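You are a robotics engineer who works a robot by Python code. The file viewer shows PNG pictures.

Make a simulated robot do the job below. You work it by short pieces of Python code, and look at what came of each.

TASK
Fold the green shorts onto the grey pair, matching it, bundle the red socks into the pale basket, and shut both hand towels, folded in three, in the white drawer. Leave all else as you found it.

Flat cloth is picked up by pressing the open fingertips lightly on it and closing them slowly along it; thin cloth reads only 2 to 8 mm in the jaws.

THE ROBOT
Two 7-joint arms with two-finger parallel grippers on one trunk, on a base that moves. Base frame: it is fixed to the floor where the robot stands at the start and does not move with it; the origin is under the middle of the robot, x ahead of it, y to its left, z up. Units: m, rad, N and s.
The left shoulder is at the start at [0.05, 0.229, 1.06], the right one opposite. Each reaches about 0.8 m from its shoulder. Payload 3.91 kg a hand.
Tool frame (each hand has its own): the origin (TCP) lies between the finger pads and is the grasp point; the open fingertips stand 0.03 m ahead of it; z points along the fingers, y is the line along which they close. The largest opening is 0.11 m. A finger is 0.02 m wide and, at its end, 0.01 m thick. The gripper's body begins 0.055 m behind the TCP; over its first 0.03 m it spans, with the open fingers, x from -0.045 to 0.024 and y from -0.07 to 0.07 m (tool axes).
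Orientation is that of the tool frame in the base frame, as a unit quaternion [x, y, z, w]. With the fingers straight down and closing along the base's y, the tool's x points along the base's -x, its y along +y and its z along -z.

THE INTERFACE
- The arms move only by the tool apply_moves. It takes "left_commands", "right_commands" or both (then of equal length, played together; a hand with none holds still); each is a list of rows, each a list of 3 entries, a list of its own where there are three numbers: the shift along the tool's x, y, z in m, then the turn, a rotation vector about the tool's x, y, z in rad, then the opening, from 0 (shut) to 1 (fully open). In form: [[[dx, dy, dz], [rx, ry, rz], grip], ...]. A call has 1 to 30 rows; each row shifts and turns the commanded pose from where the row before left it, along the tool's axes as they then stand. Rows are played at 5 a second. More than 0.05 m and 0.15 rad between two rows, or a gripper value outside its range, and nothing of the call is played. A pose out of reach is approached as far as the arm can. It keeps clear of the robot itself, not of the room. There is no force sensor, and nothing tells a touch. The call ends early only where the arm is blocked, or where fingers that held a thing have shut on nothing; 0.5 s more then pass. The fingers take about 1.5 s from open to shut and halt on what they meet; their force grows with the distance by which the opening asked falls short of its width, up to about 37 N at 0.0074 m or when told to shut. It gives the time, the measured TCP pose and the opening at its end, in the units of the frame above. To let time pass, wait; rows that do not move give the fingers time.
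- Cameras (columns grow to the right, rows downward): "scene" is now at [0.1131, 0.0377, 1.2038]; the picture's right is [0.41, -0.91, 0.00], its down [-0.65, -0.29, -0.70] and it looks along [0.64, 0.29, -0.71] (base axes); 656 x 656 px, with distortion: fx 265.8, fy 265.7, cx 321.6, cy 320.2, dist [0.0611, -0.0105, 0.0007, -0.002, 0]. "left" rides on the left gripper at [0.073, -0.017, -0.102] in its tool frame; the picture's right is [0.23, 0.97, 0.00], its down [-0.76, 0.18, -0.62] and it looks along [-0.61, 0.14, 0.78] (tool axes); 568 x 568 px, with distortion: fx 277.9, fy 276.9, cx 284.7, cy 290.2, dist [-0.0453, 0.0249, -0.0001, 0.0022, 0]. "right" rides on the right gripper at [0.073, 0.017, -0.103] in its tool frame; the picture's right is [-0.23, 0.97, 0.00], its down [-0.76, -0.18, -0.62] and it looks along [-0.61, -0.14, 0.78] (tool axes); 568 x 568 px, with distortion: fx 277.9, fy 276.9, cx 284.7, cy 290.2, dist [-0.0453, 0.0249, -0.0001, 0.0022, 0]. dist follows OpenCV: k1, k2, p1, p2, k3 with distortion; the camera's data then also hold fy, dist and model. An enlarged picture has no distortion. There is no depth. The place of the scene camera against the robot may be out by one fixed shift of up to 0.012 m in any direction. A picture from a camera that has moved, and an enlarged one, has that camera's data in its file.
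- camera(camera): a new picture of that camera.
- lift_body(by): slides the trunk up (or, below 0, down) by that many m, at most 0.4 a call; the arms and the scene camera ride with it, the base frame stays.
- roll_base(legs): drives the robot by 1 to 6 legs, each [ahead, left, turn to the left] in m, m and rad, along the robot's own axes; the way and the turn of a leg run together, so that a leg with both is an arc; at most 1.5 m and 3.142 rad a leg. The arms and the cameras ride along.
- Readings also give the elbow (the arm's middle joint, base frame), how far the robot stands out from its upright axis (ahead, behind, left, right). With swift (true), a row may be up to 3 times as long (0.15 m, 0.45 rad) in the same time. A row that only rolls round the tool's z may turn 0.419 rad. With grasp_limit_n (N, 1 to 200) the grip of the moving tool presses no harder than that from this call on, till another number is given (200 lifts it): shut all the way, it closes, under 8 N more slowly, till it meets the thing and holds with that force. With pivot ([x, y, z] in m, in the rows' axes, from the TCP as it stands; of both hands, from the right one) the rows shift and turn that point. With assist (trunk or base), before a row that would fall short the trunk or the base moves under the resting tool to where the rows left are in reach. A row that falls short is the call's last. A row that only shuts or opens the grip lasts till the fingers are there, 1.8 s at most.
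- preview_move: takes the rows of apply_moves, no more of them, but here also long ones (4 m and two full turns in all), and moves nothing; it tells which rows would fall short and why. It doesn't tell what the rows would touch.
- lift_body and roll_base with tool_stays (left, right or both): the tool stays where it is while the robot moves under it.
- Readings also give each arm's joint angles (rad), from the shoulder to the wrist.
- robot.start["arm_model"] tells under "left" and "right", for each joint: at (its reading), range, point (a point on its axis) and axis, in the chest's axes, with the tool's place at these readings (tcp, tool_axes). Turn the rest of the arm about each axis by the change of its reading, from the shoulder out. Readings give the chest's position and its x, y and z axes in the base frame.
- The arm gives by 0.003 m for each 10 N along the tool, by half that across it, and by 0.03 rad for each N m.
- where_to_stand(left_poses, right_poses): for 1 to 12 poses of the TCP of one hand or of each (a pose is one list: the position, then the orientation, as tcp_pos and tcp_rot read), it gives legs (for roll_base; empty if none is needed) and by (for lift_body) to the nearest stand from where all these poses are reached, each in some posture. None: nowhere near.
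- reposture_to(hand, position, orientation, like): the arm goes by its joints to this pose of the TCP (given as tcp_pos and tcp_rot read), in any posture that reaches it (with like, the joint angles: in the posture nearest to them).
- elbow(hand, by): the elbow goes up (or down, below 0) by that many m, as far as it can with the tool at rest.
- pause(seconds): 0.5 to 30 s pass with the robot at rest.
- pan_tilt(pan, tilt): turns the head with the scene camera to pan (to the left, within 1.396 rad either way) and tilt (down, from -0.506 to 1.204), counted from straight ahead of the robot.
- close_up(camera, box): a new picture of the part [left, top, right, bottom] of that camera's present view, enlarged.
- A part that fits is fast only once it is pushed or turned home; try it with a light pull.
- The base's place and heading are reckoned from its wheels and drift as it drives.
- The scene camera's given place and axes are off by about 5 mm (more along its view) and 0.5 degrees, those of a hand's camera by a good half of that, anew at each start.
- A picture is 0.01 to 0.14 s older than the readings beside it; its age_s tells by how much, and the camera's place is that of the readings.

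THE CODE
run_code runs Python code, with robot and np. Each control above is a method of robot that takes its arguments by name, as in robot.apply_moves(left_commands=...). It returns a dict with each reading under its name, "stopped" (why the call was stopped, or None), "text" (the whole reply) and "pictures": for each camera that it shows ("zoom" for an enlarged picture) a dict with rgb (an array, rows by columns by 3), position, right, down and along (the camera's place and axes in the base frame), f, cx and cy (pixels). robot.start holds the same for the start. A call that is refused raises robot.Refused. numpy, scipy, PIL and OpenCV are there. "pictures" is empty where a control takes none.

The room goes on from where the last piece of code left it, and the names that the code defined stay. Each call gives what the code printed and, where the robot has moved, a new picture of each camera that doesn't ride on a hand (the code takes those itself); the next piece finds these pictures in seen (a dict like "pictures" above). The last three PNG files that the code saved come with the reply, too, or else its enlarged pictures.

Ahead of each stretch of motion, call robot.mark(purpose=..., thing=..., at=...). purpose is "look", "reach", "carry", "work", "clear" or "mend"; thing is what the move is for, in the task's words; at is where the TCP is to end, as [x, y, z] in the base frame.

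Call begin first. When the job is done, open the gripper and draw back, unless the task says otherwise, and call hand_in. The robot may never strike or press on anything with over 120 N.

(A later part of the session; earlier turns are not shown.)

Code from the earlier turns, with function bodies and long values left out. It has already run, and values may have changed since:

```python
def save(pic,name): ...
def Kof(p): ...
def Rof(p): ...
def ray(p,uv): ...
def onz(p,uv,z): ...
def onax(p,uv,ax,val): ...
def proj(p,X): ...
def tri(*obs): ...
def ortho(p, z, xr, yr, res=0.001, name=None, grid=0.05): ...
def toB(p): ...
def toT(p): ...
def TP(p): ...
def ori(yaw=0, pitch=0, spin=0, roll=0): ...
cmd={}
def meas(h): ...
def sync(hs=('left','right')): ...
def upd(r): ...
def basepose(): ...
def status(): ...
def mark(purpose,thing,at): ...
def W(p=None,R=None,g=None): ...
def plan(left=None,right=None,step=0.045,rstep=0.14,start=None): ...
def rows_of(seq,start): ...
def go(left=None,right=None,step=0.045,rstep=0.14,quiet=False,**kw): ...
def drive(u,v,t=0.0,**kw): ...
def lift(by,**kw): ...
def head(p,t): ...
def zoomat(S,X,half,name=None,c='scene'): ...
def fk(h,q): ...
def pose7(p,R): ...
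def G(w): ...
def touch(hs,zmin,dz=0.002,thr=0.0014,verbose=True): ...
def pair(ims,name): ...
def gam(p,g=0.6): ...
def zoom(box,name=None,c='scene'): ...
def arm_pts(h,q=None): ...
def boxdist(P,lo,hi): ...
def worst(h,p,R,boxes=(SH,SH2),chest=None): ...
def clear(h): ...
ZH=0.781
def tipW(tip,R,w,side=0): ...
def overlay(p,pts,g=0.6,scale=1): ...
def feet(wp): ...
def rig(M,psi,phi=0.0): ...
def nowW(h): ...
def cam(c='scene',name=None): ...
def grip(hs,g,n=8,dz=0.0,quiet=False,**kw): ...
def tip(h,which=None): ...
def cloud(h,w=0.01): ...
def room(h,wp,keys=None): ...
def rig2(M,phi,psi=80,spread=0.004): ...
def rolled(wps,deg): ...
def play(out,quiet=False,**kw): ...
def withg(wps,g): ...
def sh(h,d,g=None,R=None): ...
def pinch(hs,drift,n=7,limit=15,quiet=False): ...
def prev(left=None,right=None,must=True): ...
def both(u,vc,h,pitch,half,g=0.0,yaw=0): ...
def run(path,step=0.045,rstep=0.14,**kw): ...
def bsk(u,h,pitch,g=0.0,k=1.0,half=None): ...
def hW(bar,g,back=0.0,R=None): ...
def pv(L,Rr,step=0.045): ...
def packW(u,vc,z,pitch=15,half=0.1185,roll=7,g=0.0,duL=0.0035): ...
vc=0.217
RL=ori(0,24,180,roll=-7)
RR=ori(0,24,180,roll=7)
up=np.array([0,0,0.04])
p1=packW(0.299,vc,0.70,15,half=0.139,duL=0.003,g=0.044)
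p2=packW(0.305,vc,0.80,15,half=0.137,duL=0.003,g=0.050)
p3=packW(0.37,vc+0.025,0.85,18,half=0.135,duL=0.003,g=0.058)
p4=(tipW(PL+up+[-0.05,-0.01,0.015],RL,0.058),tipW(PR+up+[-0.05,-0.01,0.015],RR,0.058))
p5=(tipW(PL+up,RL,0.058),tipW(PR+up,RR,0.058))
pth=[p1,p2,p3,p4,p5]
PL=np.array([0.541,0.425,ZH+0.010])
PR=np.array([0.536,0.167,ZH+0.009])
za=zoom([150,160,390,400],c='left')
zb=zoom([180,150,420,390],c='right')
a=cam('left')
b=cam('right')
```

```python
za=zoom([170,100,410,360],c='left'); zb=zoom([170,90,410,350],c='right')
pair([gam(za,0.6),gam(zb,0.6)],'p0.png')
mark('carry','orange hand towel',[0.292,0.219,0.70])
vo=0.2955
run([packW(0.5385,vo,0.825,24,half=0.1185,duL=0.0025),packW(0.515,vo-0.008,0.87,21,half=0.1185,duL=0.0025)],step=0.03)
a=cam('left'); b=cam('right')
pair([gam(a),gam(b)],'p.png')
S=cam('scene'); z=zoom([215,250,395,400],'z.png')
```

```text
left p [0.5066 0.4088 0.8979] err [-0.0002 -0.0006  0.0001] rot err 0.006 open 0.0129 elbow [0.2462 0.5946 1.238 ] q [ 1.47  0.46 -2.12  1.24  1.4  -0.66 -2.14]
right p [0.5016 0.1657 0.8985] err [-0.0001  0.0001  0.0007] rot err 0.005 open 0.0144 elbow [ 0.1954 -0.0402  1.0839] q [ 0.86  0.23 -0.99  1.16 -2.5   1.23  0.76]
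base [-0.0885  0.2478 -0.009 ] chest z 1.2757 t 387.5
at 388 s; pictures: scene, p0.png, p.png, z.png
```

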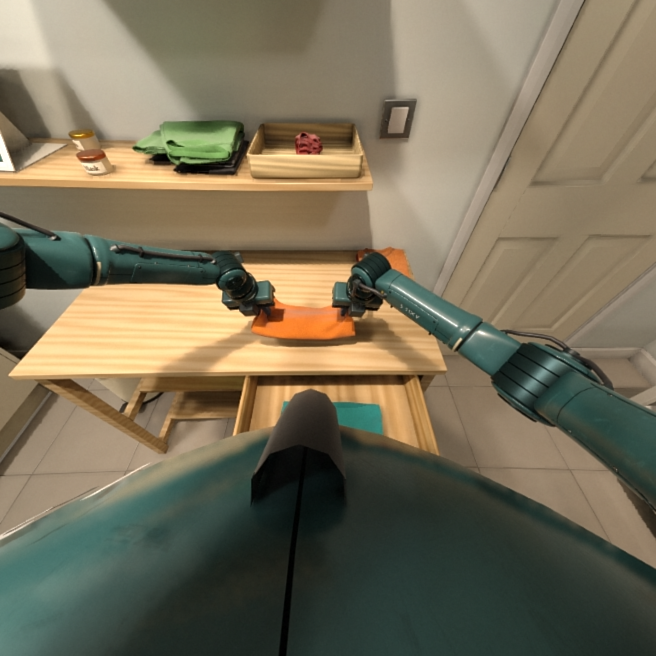

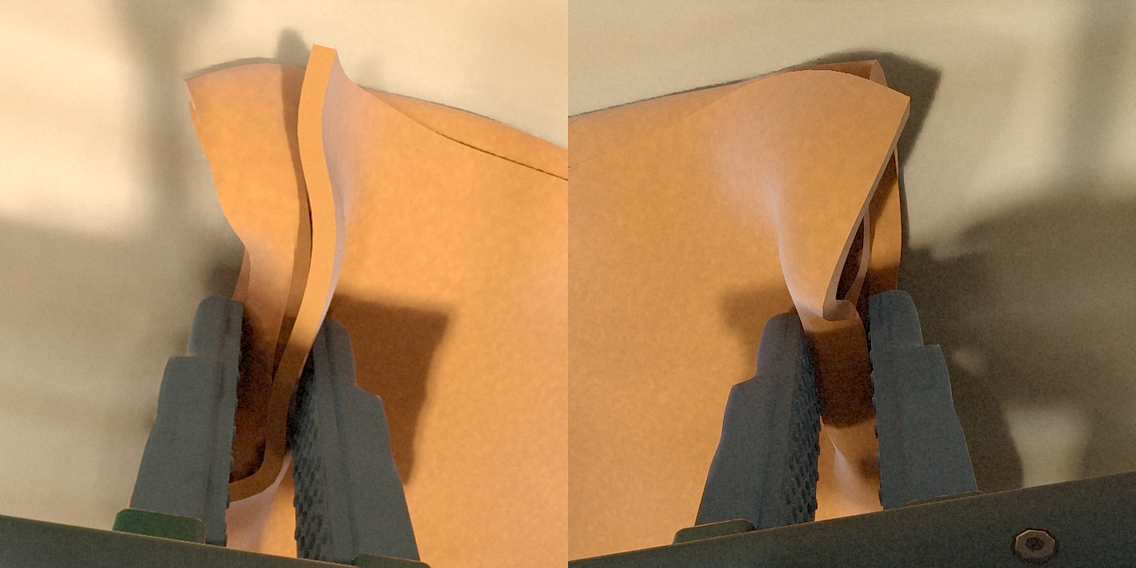

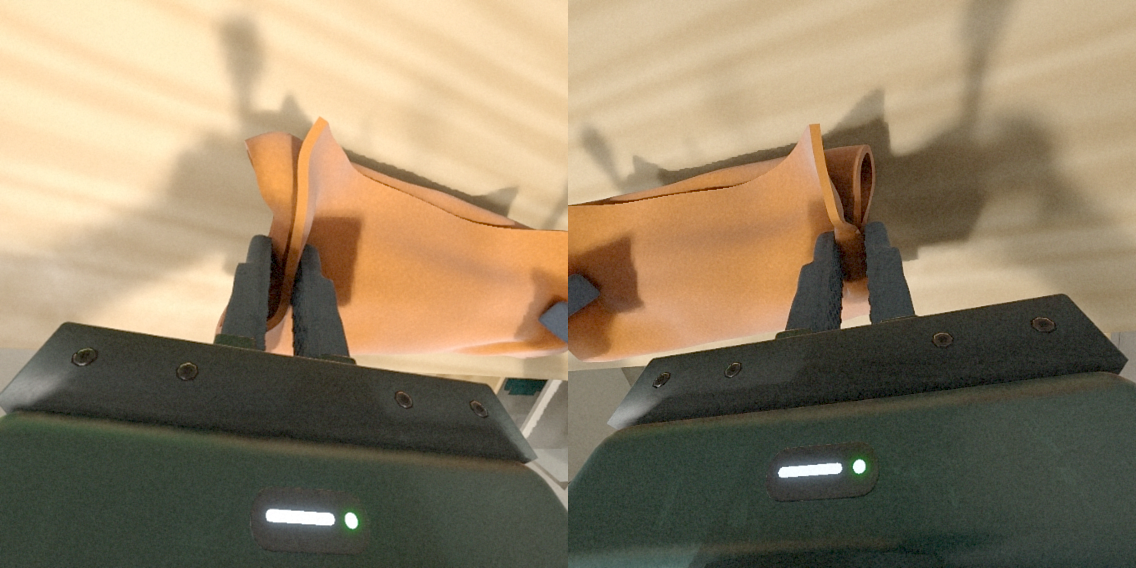

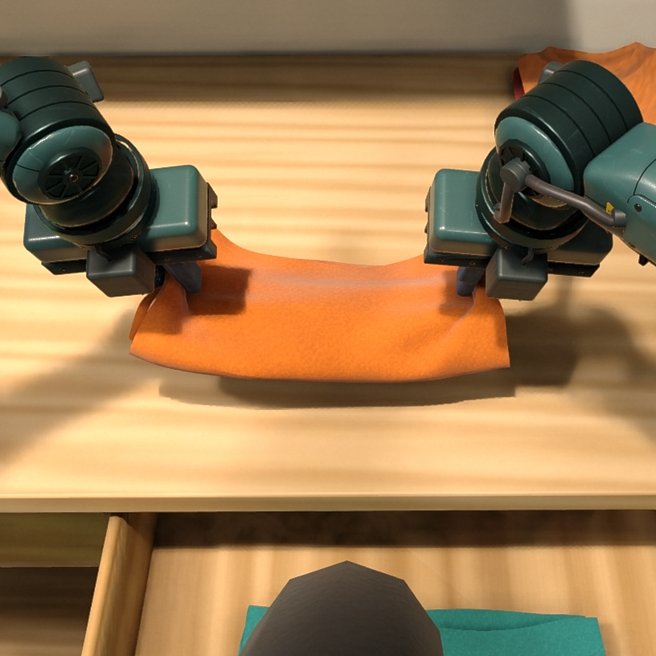

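```python
print(tip('left'),tip('right'),a['position'])
for nm,p,uv in [('L far mid',a,(480,215)),('L far q',a,(400,180)),('R far mid',b,(40,199)),('R far q',b,(150,168)),('L near',a,(470,356)),('R near',b,(60,358))]:
    print(nm,[np.round(onz(p,uv,zz),3) for zz in (0.82,0.84,0.86)])
for nm,uv in [('near mid',(320,381)),('ridge mid',(340,263))]:
    print(nm,[np.round(onz(z,uv,zz),3) for zz in (0.82,0.84,0.86)])
za=zoom([200,80,568,400],c='left'); zb=zoom([0,80,368,400],c='right')
pair([gam(za,0.8),gam(zb,0.8)],'p0.png')
```

```text
[0.5174 0.4053 0.8701] [0.5124 0.1692 0.8707] [0.5386 0.4407 1.0164]
L far mid [array([0.572, 0.24 , 0.82 ]), array([0.569, 0.26 , 0.84 ]), array([0.565, 0.28 , 0.86 ])]
L far q [array([0.58, 0.32, 0.82]), array([0.576, 0.332, 0.84 ]), array([0.572, 0.344, 0.86 ])]
R far mid [array([0.583, 0.387, 0.82 ]), array([0.578, 0.361, 0.84 ]), array([0.573, 0.335, 0.86 ])]
R far q [array([0.581, 0.272, 0.82 ]), array([0.576, 0.258, 0.84 ]), array([0.571, 0.244, 0.86 ])]
L near [array([0.446, 0.185, 0.82 ]), array([0.455, 0.211, 0.84 ]), array([0.464, 0.237, 0.86 ])]
R near [array([0.429, 0.458, 0.82 ]), array([0.44 , 0.425, 0.84 ]), array([0.451, 0.392, 0.86 ])]
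near mid [array([0.468, 0.294, 0.82 ]), array([0.453, 0.292, 0.84 ]), array([0.438, 0.291, 0.86 ])]
ridge mid [array([0.59 , 0.281, 0.82 ]), array([0.571, 0.28 , 0.84 ]), array([0.552, 0.279, 0.86 ])]
at 388 s; pictures: p0.png
```

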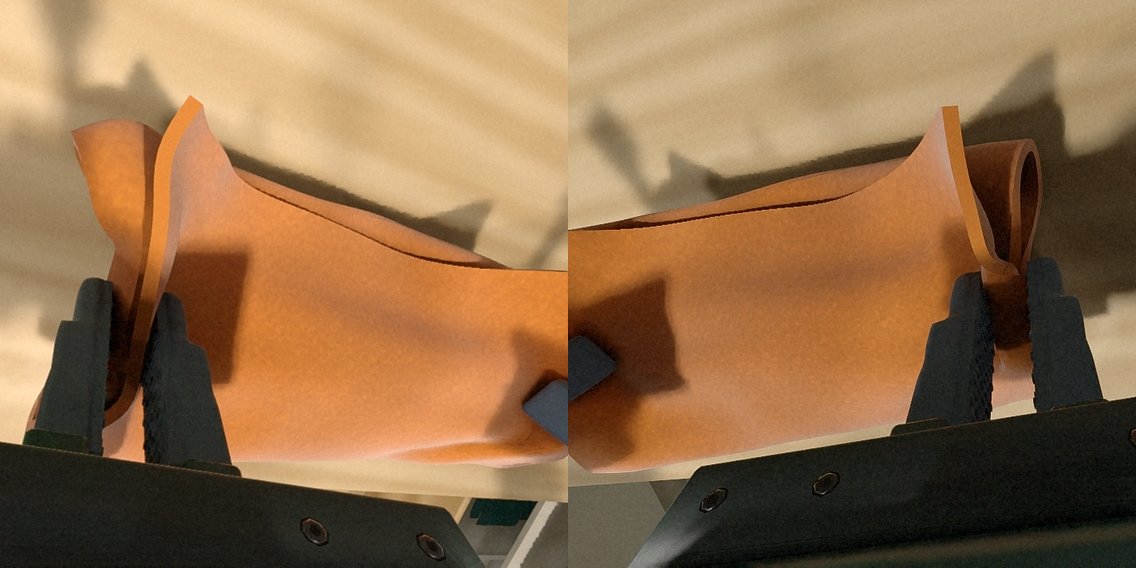

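```python
vc=0.220; H=0.1185
pth=[packW(0.42,0.255,0.875,18,half=H,duL=0.003),packW(0.325,vc+0.005,0.865,15,half=H,duL=0.003),packW(0.301,vc,0.82,15,half=H,duL=0.003),packW(0.300,vc,0.715,15,half=H,duL=0.003)]
print(pv([p[0] for p in pth],[p[1] for p in pth]))
run(pth,step=0.035)
print(tip('left'),tip('right'))
a=cam('left'); b=cam('right')
pair([gam(a),gam(b)],'p.png')
```

```text
('every row is in reach', 11)
left p [0.2947 0.3413 0.7445] err [-0.0005 -0.0008  0.0007] rot err 0.005 open 0.0129 elbow [0.2179 0.5809 1.1329] q [ 1.1   0.41 -2.18  1.56  0.62 -0.74 -1.34]
right p [0.2886 0.0988 0.7448] err [-0.0007  0.0008  0.001 ] rot err 0.002 open 0.0141 elbow [ 0.0551 -0.1397  1.0251] q [ 0.34  0.58 -1.09  1.61 -2.7   1.04  0.98]
base [-0.0885  0.2478 -0.009 ] chest z 1.2749 t 390.8
[0.3025 0.3376 0.7158] [0.2963 0.1023 0.716 ]
at 391 s; pictures: scene, p.png
```

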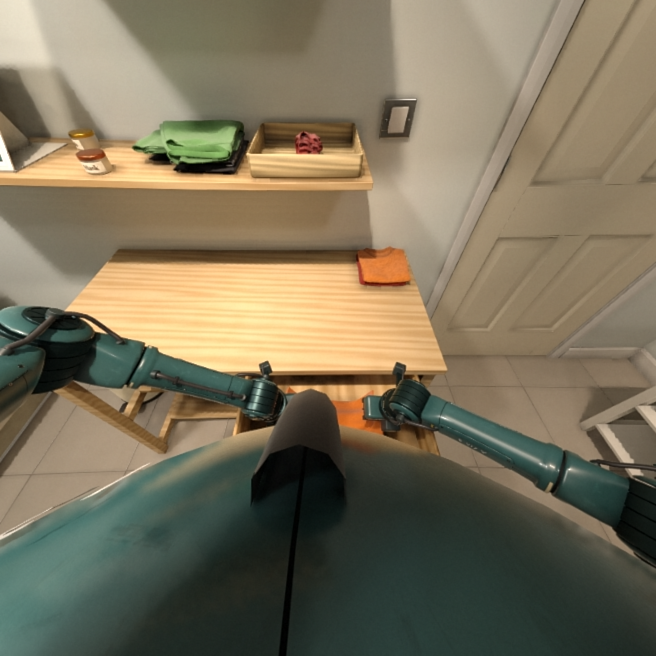

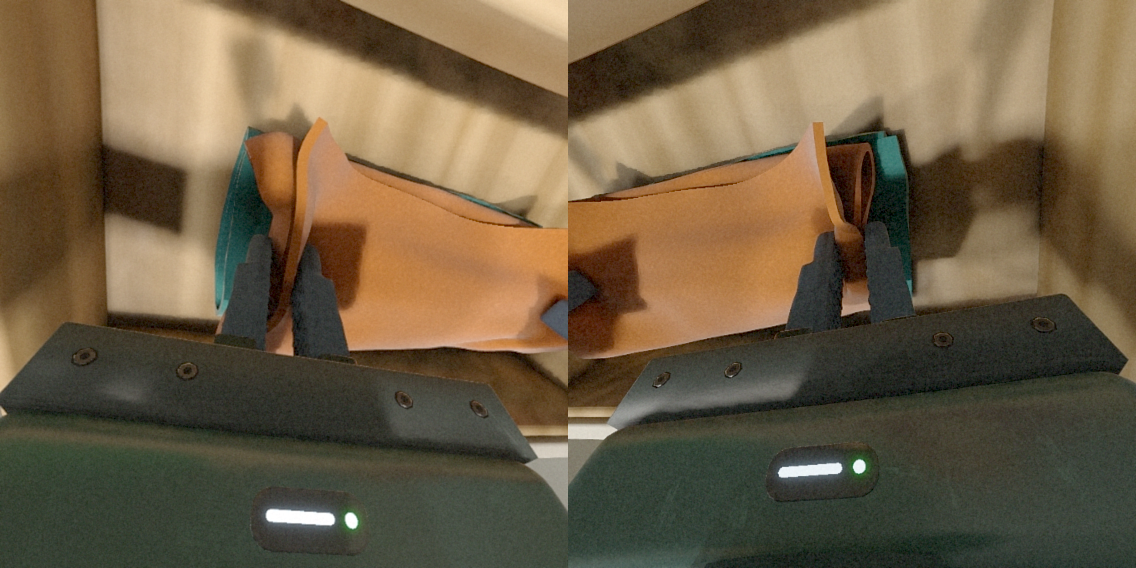

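```python
run([packW(0.298,vc,0.672,15,half=0.121,duL=0.003)],step=0.02)
print(tip('left'),tip('right'))
mark('clear','orange hand towel',[0.29,0.22,0.76])
pth=[packW(0.298,vc,0.672+dz,15,half=0.121+d,duL=0.003,g=w) for d,w,dz in [(0.002,0.020,0),(0.006,0.028,0),(0.010,0.036,0.001),(0.014,0.044,0.002),(0.016,0.048,0.004)]]
run(pth,step=0.02,grasp_limit_n=200)
a=cam('left'); b=cam('right')
pair([gam(a),gam(b)],'p.png')
```

```text
left p [0.2933 0.3431 0.7016] err [ 0.0001 -0.0014  0.0008] rot err 0.007 open 0.0129 elbow [0.2076 0.5645 1.1061] q [ 1.    0.36 -2.18  1.39  0.58 -0.66 -1.35]
right p [0.2877 0.0967 0.7018] err [0.0005 0.0012 0.001 ] rot err 0.005 open 0.0144 elbow [ 0.0524 -0.1236  1.0139] q [ 0.32  0.52 -1.1   1.44 -2.72  0.92  0.94]
base [-0.0885  0.2478 -0.009 ] chest z 1.2749 t 392.0
[0.3011 0.3394 0.6729] [0.2954 0.1004 0.673 ]
left p [0.2936 0.3598 0.7046] err [ 0.0004 -0.0007 -0.0002] rot err 0.003 open 0.0477 elbow [0.2056 0.5778 1.1121] q [ 1.02  0.4  -2.19  1.42  0.57 -0.65 -1.35]
right p [0.2872 0.0791 0.7052] err [-0.     -0.0004  0.0004] rot err 0.003 open 0.0480 elbow [ 0.0495 -0.1365  1.0201] q [ 0.32  0.57 -1.09  1.47 -2.7   0.91  0.92]
base [-0.0885  0.2478 -0.009 ] chest z 1.2748 t 393.4
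at 393 s; pictures: scene, p.png
```

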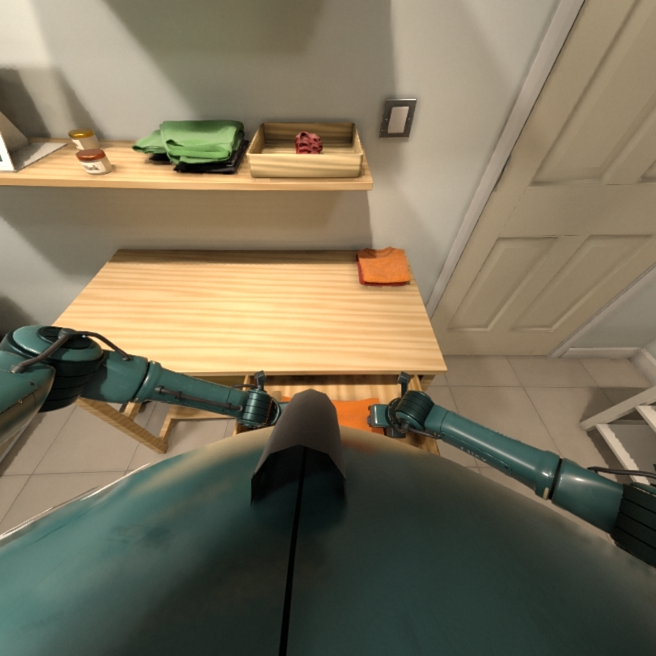

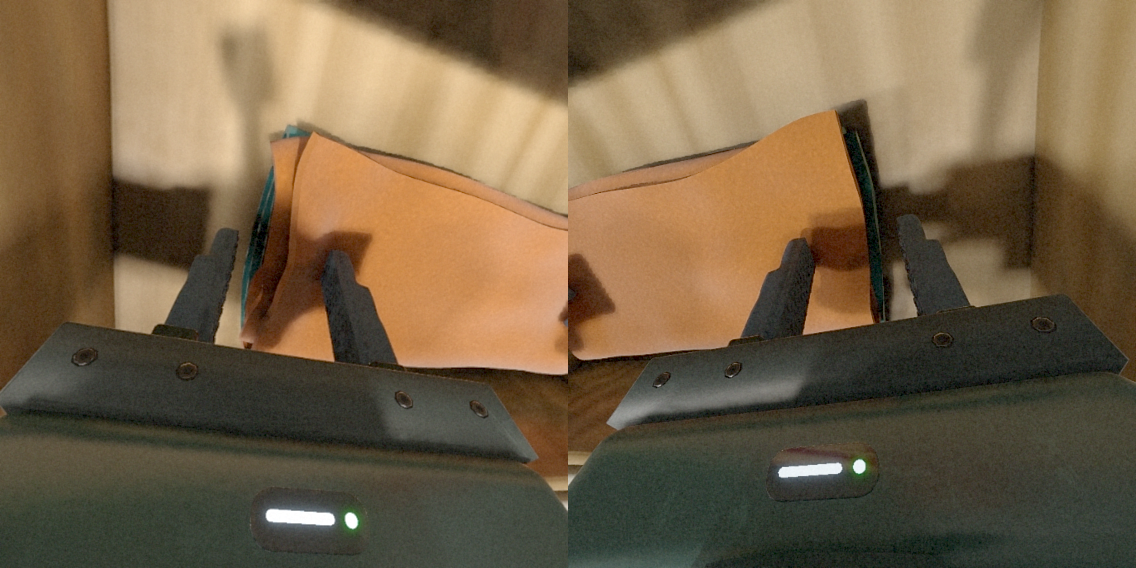

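```python
za=zoom([170,110,420,360],c='left'); zb=zoom([160,90,410,340],c='right')
pair([gam(za,0.55),gam(zb,0.55)],'p0.png')
```

```text
at 393 s; pictures: p0.png
```

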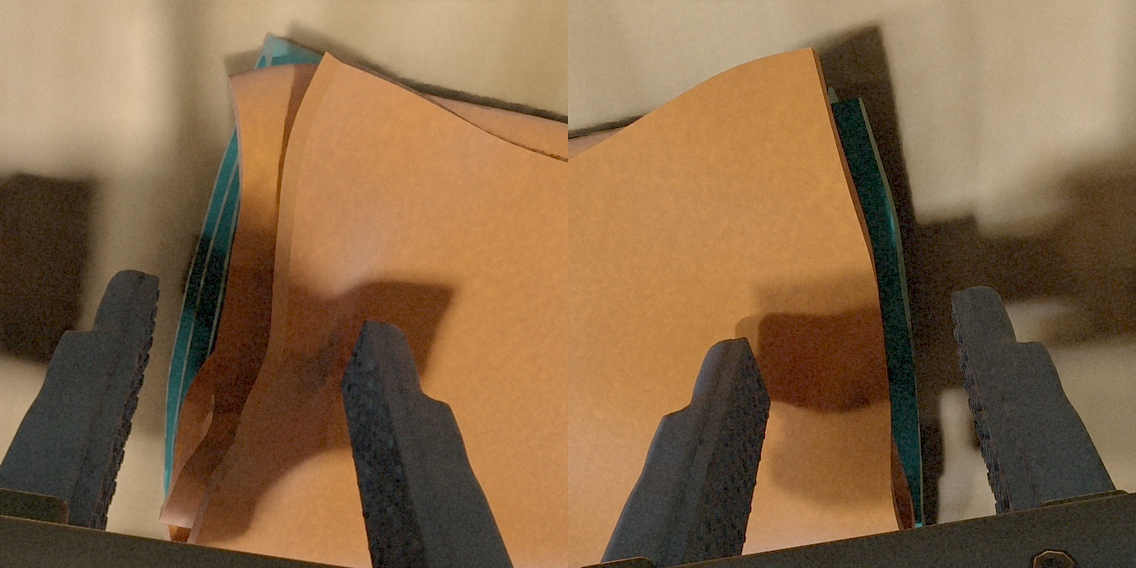

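```python
run([packW(0.298,vc,0.73,15,half=0.139,duL=0.003,g=0.05)],step=0.03)
a=cam('left'); b=cam('right')
pair([gam(a),gam(b)],'p.png')
za=zoom([190,110,420,340],c='left'); zb=zoom([160,90,390,320],c='right')
pair([gam(za,0.55),gam(zb,0.55)],'p0.png')
```

```text
left p [0.2933 0.3626 0.7589] err [0.0001 0.0001 0.0001] rot err 0.003 open 0.0507 elbow [0.2135 0.6033 1.146 ] q [ 1.14  0.49 -2.18  1.64  0.61 -0.75 -1.35]
right p [0.2872 0.0773 0.7598] err [-0.     -0.0002  0.001 ] rot err 0.003 open 0.0510 elbow [ 0.0486 -0.1593  1.035 ] q [ 0.33  0.65 -1.06  1.68 -2.66  1.05  0.96]
base [-0.0885  0.2478 -0.009 ] chest z 1.2748 t 394.5
at 395 s; pictures: scene, p.png, p0.png
```

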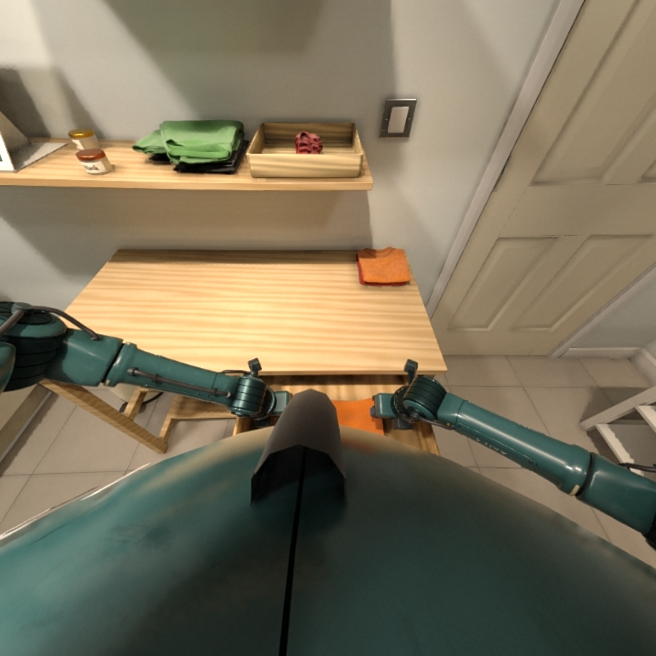

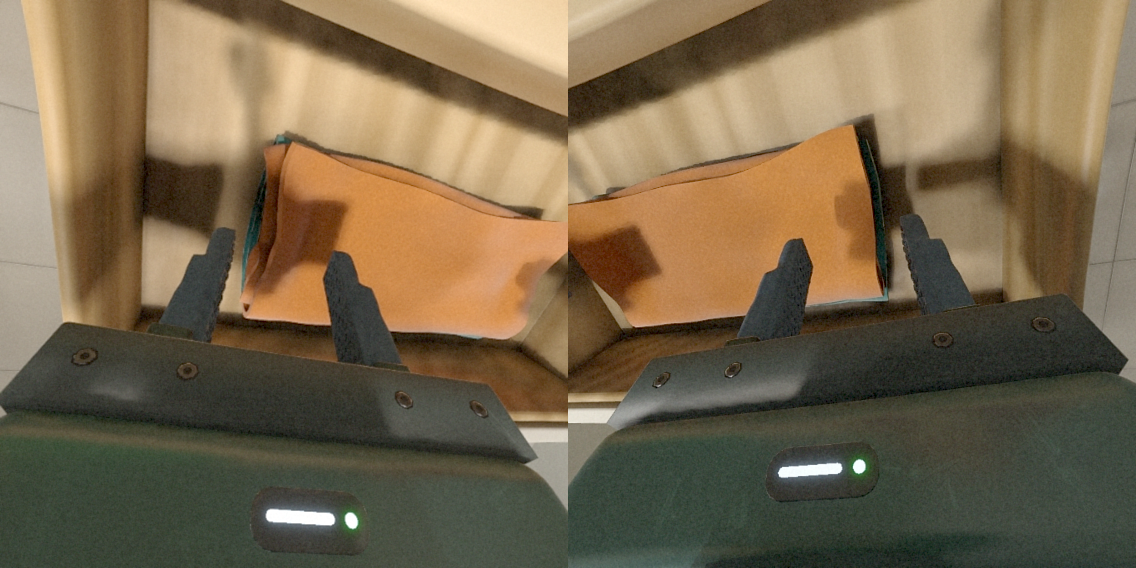

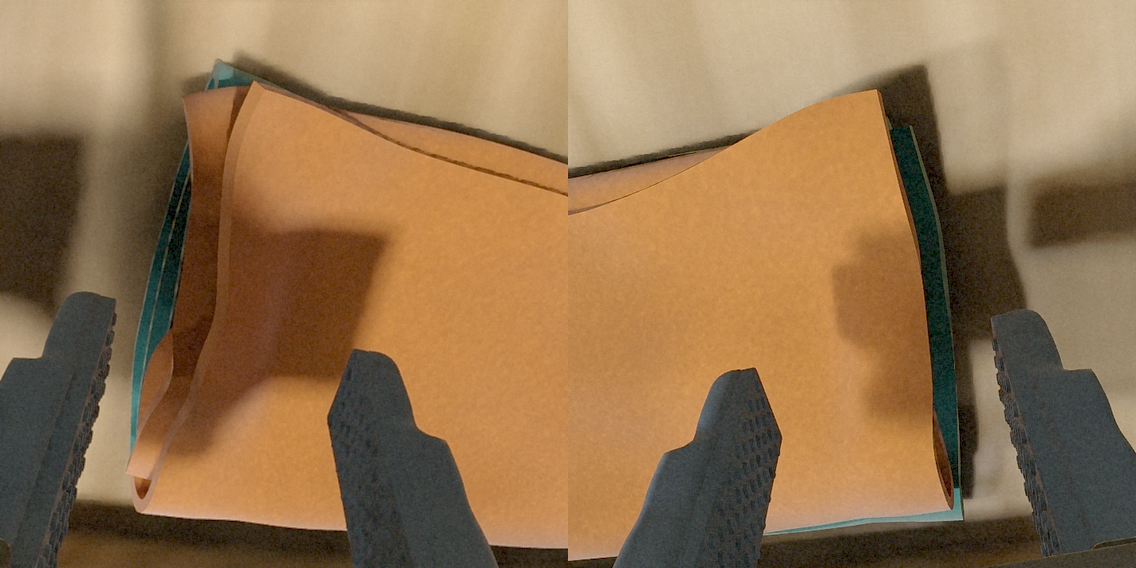

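```python
zc=zoom([0,150,200,350],c='right'); zd=zoom([380,170,568,358],c='left')
pair([gam(zc,0.55),gam(zd,0.55)],'p1.png')
for nm,p,uv in [('top farL',za,(257,83)),('top midL',za,(228,290)),('mid farL',za,(185,97)),('mid midL',za,(178,290)),('nearL',za,(140,510)),('teal farL',za,(220,61)),('teal midL',za,(148,300)),('top farR',zb,(310,91)),('top midR',zb,(355,300)),('nearR',zb,(383,510)),('teal nearR',zb,(394,519)),('teal midR',zb,(380,300))]:
    print(nm,[np.round(onz(p,uv,zz)[:2],3) for zz in (0.65,0.665,0.68)])
print('tri farR top',tri((zb,(310,91)),(a,(562,223))))
print('tri nearL',tri((za,(143,510)),(b,(62,327))))
print('tri nearR',tri((zb,(380,510)),(a,(512,337))))
```

```text
top farL [array([0.359, 0.351]), array([0.357, 0.353]), array([0.356, 0.356])]
top midL [array([0.297, 0.346]), array([0.3  , 0.349]), array([0.302, 0.352])]
mid farL [array([0.35 , 0.371]), array([0.349, 0.372]), array([0.349, 0.374])]
mid midL [array([0.294, 0.362]), array([0.297, 0.364]), array([0.3  , 0.367])]
nearL [array([0.209, 0.361]), array([0.218, 0.363]), array([0.226, 0.365])]
teal farL [array([0.362, 0.363]), array([0.36 , 0.365]), array([0.359, 0.367])]
teal midL [array([0.289, 0.372]), array([0.292, 0.373]), array([0.295, 0.375])]
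top farR [array([0.363, 0.08 ]), array([0.361, 0.078]), array([0.359, 0.075])]
top midR [array([0.302, 0.079]), array([0.305, 0.076]), array([0.307, 0.074])]
nearR [array([0.226, 0.083]), array([0.233, 0.08 ]), array([0.24 , 0.078])]
teal nearR [array([0.222, 0.08 ]), array([0.229, 0.077]), array([0.236, 0.075])]
teal midR [array([0.301, 0.071]), array([0.303, 0.069]), array([0.305, 0.067])]
tri farR top (array([0.3616, 0.0793, 0.6551]), [0.001, 0.001])
tri nearL (array([0.2283, 0.3639, 0.675 ]), [0.004, 0.004])
tri nearR (array([0.2397, 0.0797, 0.674 ]), [0.0021, 0.0021])
at 395 s; pictures: p1.png
```

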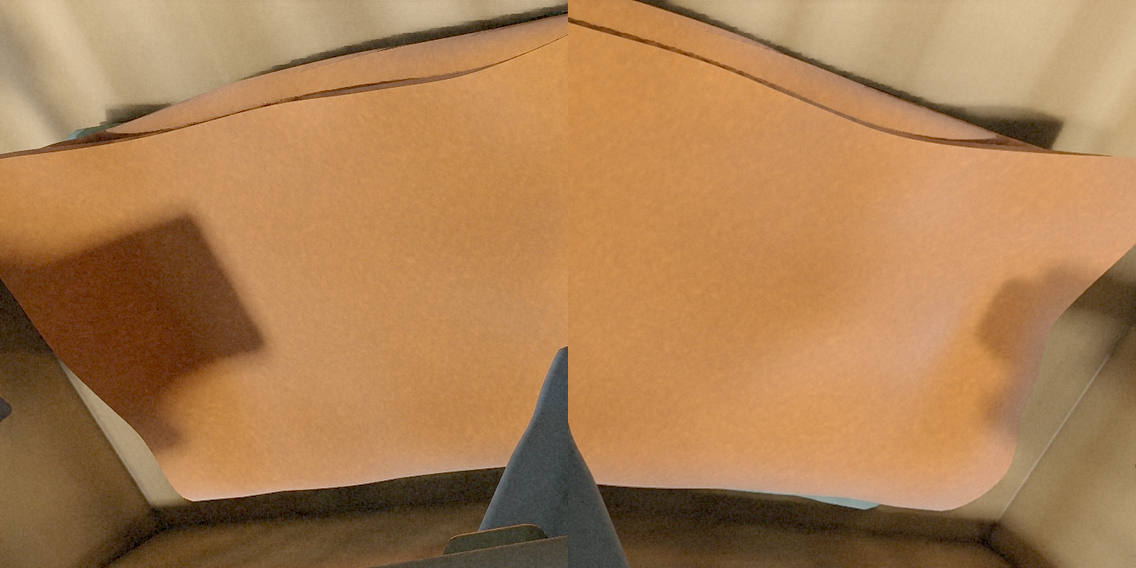

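```python
for uv in [(232,150),(228,290),(205,370),(165,450)]:
    print(uv,[(zz,np.round(proj(zc,onz(za,uv,zz))).ravel().tolist()) for zz in (0.665,0.675,0.685,0.695)])
for uv in [(335,200),(355,300),(362,420)]:
    print(uv,[(zz,np.round(proj(zd,onz(zb,uv,zz))).ravel().tolist()) for zz in (0.665,0.675,0.685,0.695)])
```

```text
(232, 150) [(0.665, [37.0, 235.0]), (0.675, [1.0, 243.0]), (0.685, [-37.0, 252.0]), (0.695, [-78.0, 262.0])]
(228, 290) [(0.665, [118.0, 338.0]), (0.675, [83.0, 345.0]), (0.685, [45.0, 352.0]), (0.695, [4.0, 359.0])]
(205, 370) [(0.665, [155.0, 406.0]), (0.675, [120.0, 411.0]), (0.685, [83.0, 416.0]), (0.695, [43.0, 422.0])]
(165, 450) [(0.665, [182.0, 477.0]), (0.675, [149.0, 481.0]), (0.685, [113.0, 485.0]), (0.695, [74.0, 490.0])]
(335, 200) [(0.665, [541.0, 225.0]), (0.675, [579.0, 235.0]), (0.685, [619.0, 245.0]), (0.695, [662.0, 256.0])]
(355, 300) [(0.665, [491.0, 307.0]), (0.675, [528.0, 315.0]), (0.685, [567.0, 324.0]), (0.695, [609.0, 333.0])]
(362, 420) [(0.665, [418.0, 405.0]), (0.675, [454.0, 411.0]), (0.685, [493.0, 418.0]), (0.695, [534.0, 425.0])]
at 395 s; pictures: none, as the robot has not moved
```

```python
def LW(u,v,z,pitch,roll=0,g=0.05,yaw=0): return tipW(np.array([u,v,z]),ori(yaw,pitch,180,roll=roll),g)
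Rrest=tipW(np.array([0.27,-0.02,0.90]),ori(0,15,180,roll=7),0.06)
for v,pitch,roll in [(0.37,15,-7),(0.37,20,0),(0.40,15,0),(0.40,20,0),(0.42,10,0)]:
    Lp=[LW(0.285,0.362,0.79,15,-7),LW(0.19,v,0.805,pitch,roll),LW(0.143,v,0.78,pitch,roll),LW(0.143,v,0.718,pitch,roll),LW(0.38,v,0.718,25,0)]
    R1=tipW(np.array([0.29,0.075,0.79]),ori(0,15,180,roll=7),0.05)
    Rp=[R1,Rrest,Rrest,Rrest,Rrest]
    print(v,pitch,roll,pv(Lp,Rp))
rr=robot.pause.__doc__
```

```text
0.37 15 -7 ('every row is in reach', 16)
0.37 20 0 ("left hand would fall short: row 10 (row 10: the arm would meet the robot's body; short by 0.008 m and 0.0 rad; another posture of the arm reaches the last pose; with assi", 16)
0.4 15 0 ('every row is in reach', 16)
0.4 20 0 ("left hand would fall short: row 10 (row 10: the arm would meet the robot's body; short by 0.008 m and 0.0 rad; another posture of the arm reaches the last pose; with assi", 16)
0.42 10 0 ('every row is in reach', 16)
at 395 s; pictures: scene
```

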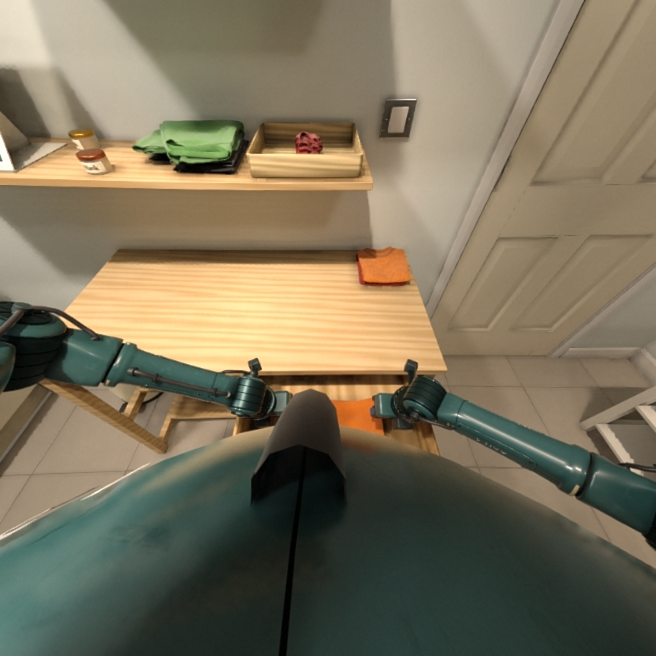

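```python
v=0.395
Lp=[LW(0.288,0.364,0.785,14,-7),LW(0.20,0.385,0.80,11,-7),LW(0.155,v,0.79,10,-7),LW(0.145,v,0.765,10,-7)]
R1=tipW(np.array([0.295,0.075,0.785]),ori(0,15,180,roll=7),0.05)
R2=tipW(np.array([0.285,0.03,0.86]),ori(0,15,180,roll=7),0.06)
R3=tipW(np.array([0.275,0.0,0.89]),ori(0,15,180,roll=7),0.06)
Rp=[R1,R2,R3,Rrest]
print(pv(Lp+[LW(0.147,v,0.718,10,-7),LW(0.38,v,0.718,25,-7)],Rp+[Rrest,Rrest]))
mark('reach','white drawer',LW(0.147,v,0.718,10,-7)[0])
run(list(zip(Lp,Rp)),step=0.04)
a=cam('left'); b=cam('right')
pair([overlay(a,feet(LW(0.147,v,0.75,10,-7)),0.7),gam(b,0.7)],'p.png')
```

```text
('every row is in reach', 16)
left p [0.1394 0.399  0.7947] err [-0.0004  0.0003  0.0004] rot err 0.004 open 0.0507 elbow [0.1598 0.6717 1.1392] q [ 1.01  0.74 -2.22  2.12  0.31 -1.01 -1.19]
right p [ 0.2625 -0.0227  0.9301] err [0.0003 0.0008 0.0013] rot err 0.007 open 0.0597 elbow [ 0.0132 -0.2659  1.159 ] q [ 0.36  1.19 -0.84  2.21 -2.27  1.18  0.94]
base [-0.0885  0.2478 -0.009 ] chest z 1.2759 t 396.6
at 397 s; pictures: scene, p.png
```

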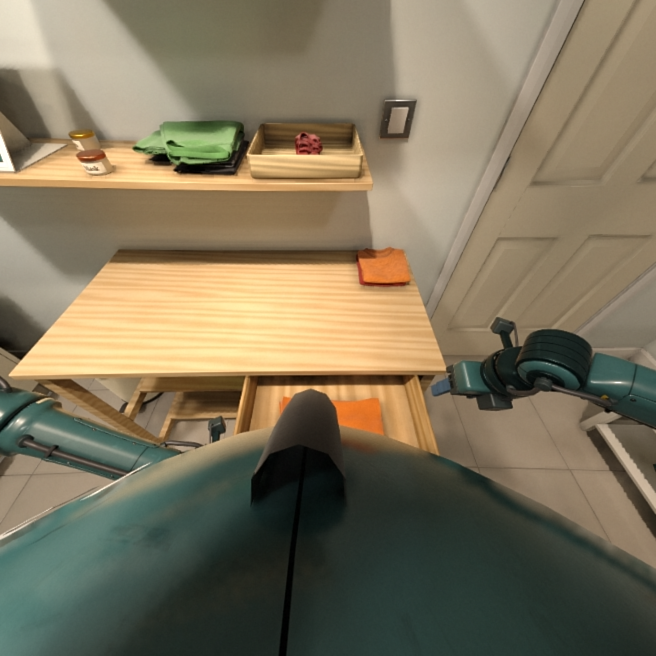

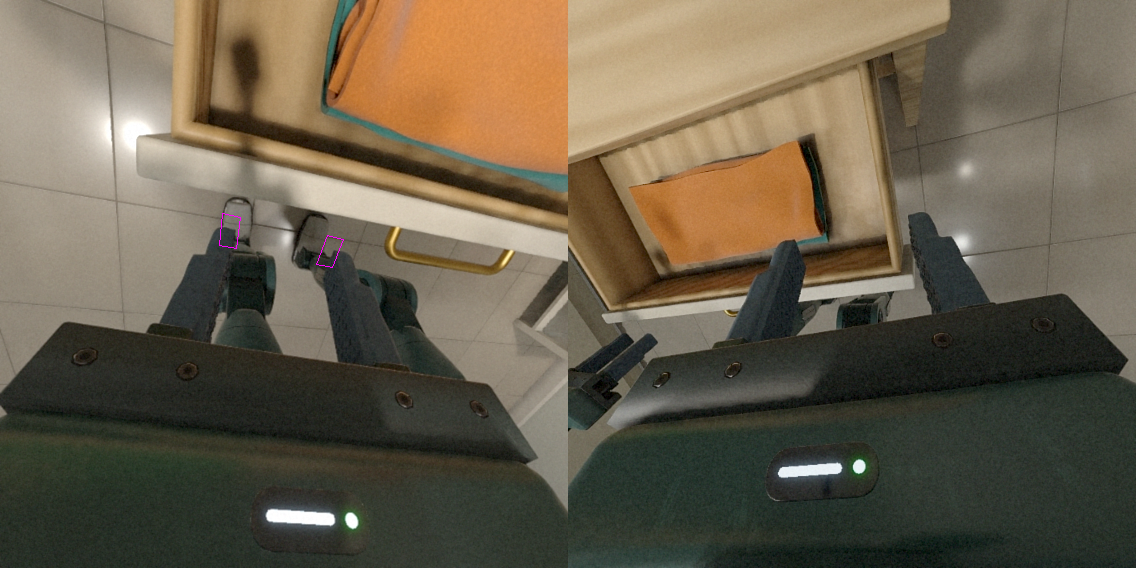

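```python
print([np.round(onz(a,uv,0.75),4) for uv in [(138,174),(260,200),(400,227),(560,258)]])
za=zoom([280,0,480,200],c='left'); zb=zoom([40,100,290,310],c='right')
pair([gam(za,0.7),gam(zb,0.7)],'p0.png')
```

```text
[array([0.169 , 0.4722, 0.75  ]), array([0.1681, 0.4114, 0.75  ]), array([0.1694, 0.3246, 0.75  ]), array([0.1715, 0.1883, 0.75  ])]
at 397 s; pictures: p0.png
```

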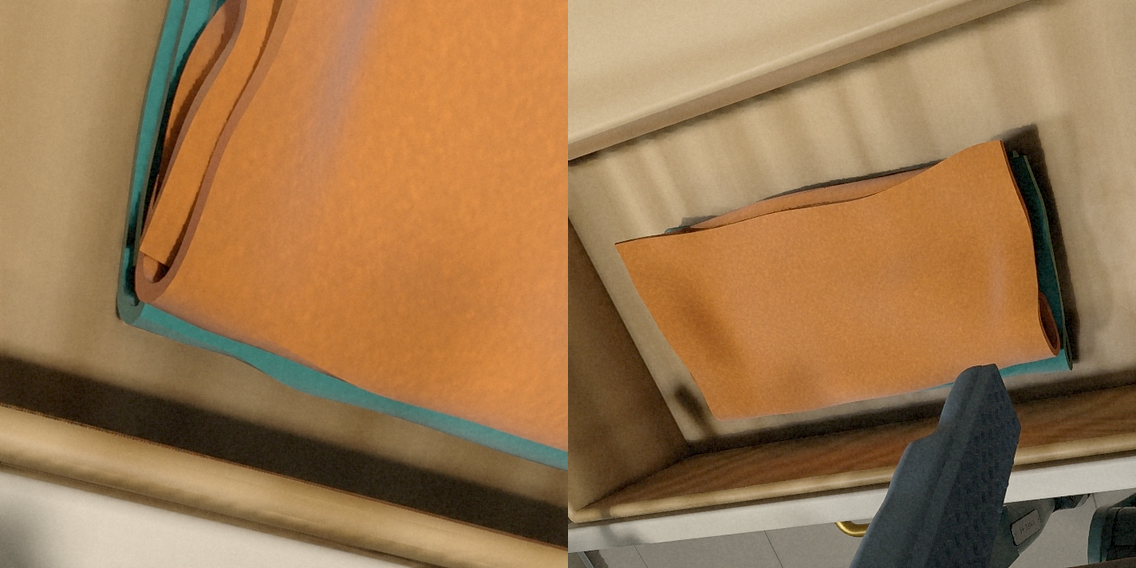

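```python
go([LW(0.148,v,0.735,10,-7),LW(0.152,v,0.718,10,-7)],None,step=0.025,quiet=True)
mark('work','white drawer',LW(0.381,v,0.718,25,-7)[0])
Lp=[LW(0.16,v,0.718,10,-7),LW(0.172,v,0.718,11,-7),LW(0.35,v,0.716,23.5,-7),LW(0.366,v,0.716,25,-7)]
go(Lp,None,step=0.02)
print(tip('left'))
a=cam('left'); b=cam('right')
pair([gam(a,0.7),gam(b,0.7)],'p.png')
```

```text
left p [0.3496 0.398  0.7415] err [-0.0037 -0.0003 -0.0015] rot err 0.013 open 0.0504 elbow [0.2012 0.6121 1.133 ] q [ 1.07  0.52 -2.13  1.47  0.41 -0.66 -1.32]
right p [ 0.2623 -0.0228  0.9301] err [0.0001 0.0007 0.0013] rot err 0.005 open 0.0597 elbow [ 0.0132 -0.2659  1.159 ] q [ 0.36  1.19 -0.84  2.21 -2.27  1.19  0.94]
base [-0.0885  0.2478 -0.009 ] chest z 1.276 t 400.5
[0.3619 0.3946 0.7144]
at 400 s; pictures: scene, p.png
```

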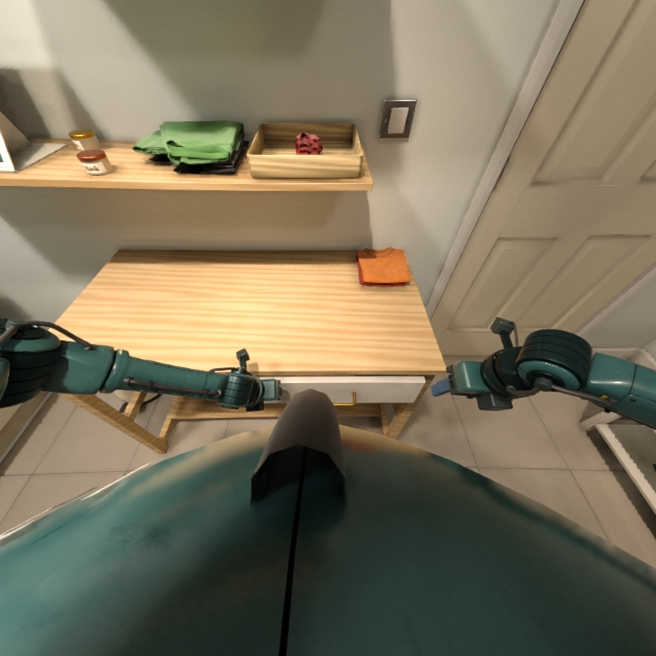

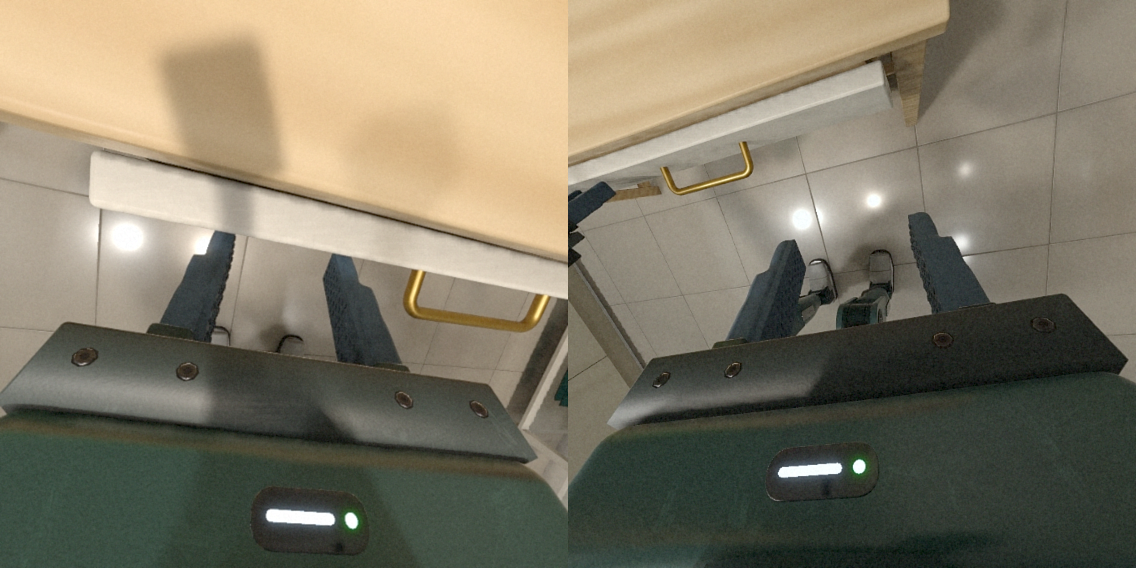

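```python
go([LW(0.376,v,0.716,25,-7),LW(0.383,v,0.716,25,-7),LW(0.388,v,0.716,25,-7)],None,step=0.02)
print(tip('left'))
a=cam('left'); b=cam('right')
pair([gam(a,0.7),gam(b,0.7)],'p.png')
```

```text
left p [0.3682 0.398  0.7419] err [-0.0071 -0.0003 -0.0011] rot err 0.018 open 0.0501 elbow [0.2087 0.6027 1.1369] q [ 1.09  0.49 -2.14  1.4   0.49 -0.61 -1.37]
right p [ 0.2617 -0.0227  0.9303] err [-0.0005  0.0009  0.0015] rot err 0.007 open 0.0597 elbow [ 0.0132 -0.2659  1.159 ] q [ 0.36  1.19 -0.84  2.21 -2.27  1.19  0.94]
base [-0.0886  0.2479 -0.009 ] chest z 1.276 t 401.3
[0.3804 0.3947 0.7147]
at 401 s; pictures: scene, p.png
```

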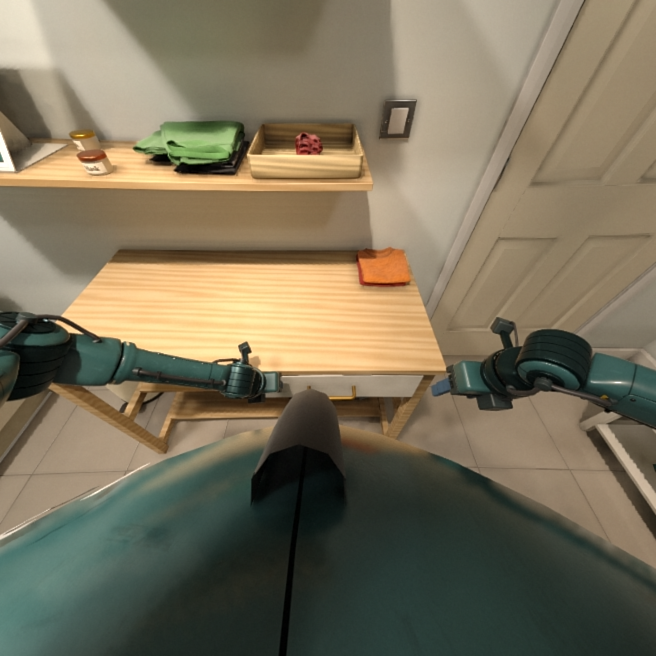

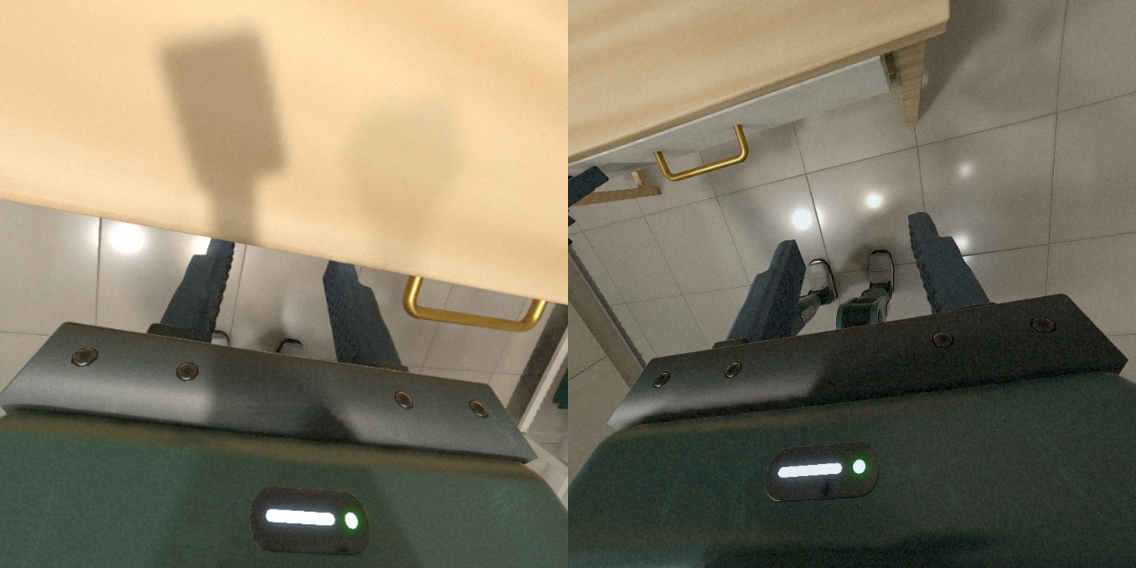

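```python
Lrest=LW(0.27,0.50,0.90,15,-7,g=0.06)
mark('clear','white drawer',Lrest[0])
Lp=[LW(0.355,v,0.72,24,-7),LW(0.31,v+0.02,0.76,20,-7,g=0.055),Lrest]
print(pv(Lp,None))
go(Lp,None,step=0.04)
a=cam('left'); b=cam('right'); S=cam('scene')
pair([gam(a,0.7),gam(b,0.7)],'p.png')
z1=zoom([240,330,460,450],'z1.png'); z2=zoom([110,90,390,210],'z2.png')
```

```text
('every row is in reach', 7)
left p [0.2626 0.5031 0.9293] err [ 0.0004 -0.0005  0.0005] rot err 0.006 open 0.0591 elbow [0.0882 0.7575 1.2581] q [ 1.52  1.21 -2.17  2.24  0.87 -0.88 -1.84]
right p [ 0.2626 -0.0229  0.93  ] err [0.0004 0.0006 0.0012] rot err 0.005 open 0.0597 elbow [ 0.0133 -0.2658  1.1579] q [ 0.36  1.19 -0.84  2.22 -2.27  1.19  0.95]
base [-0.0885  0.2478 -0.009 ] chest z 1.2744 t 403.4
at 403 s; pictures: scene, p.png, z1.png, z2.png
```

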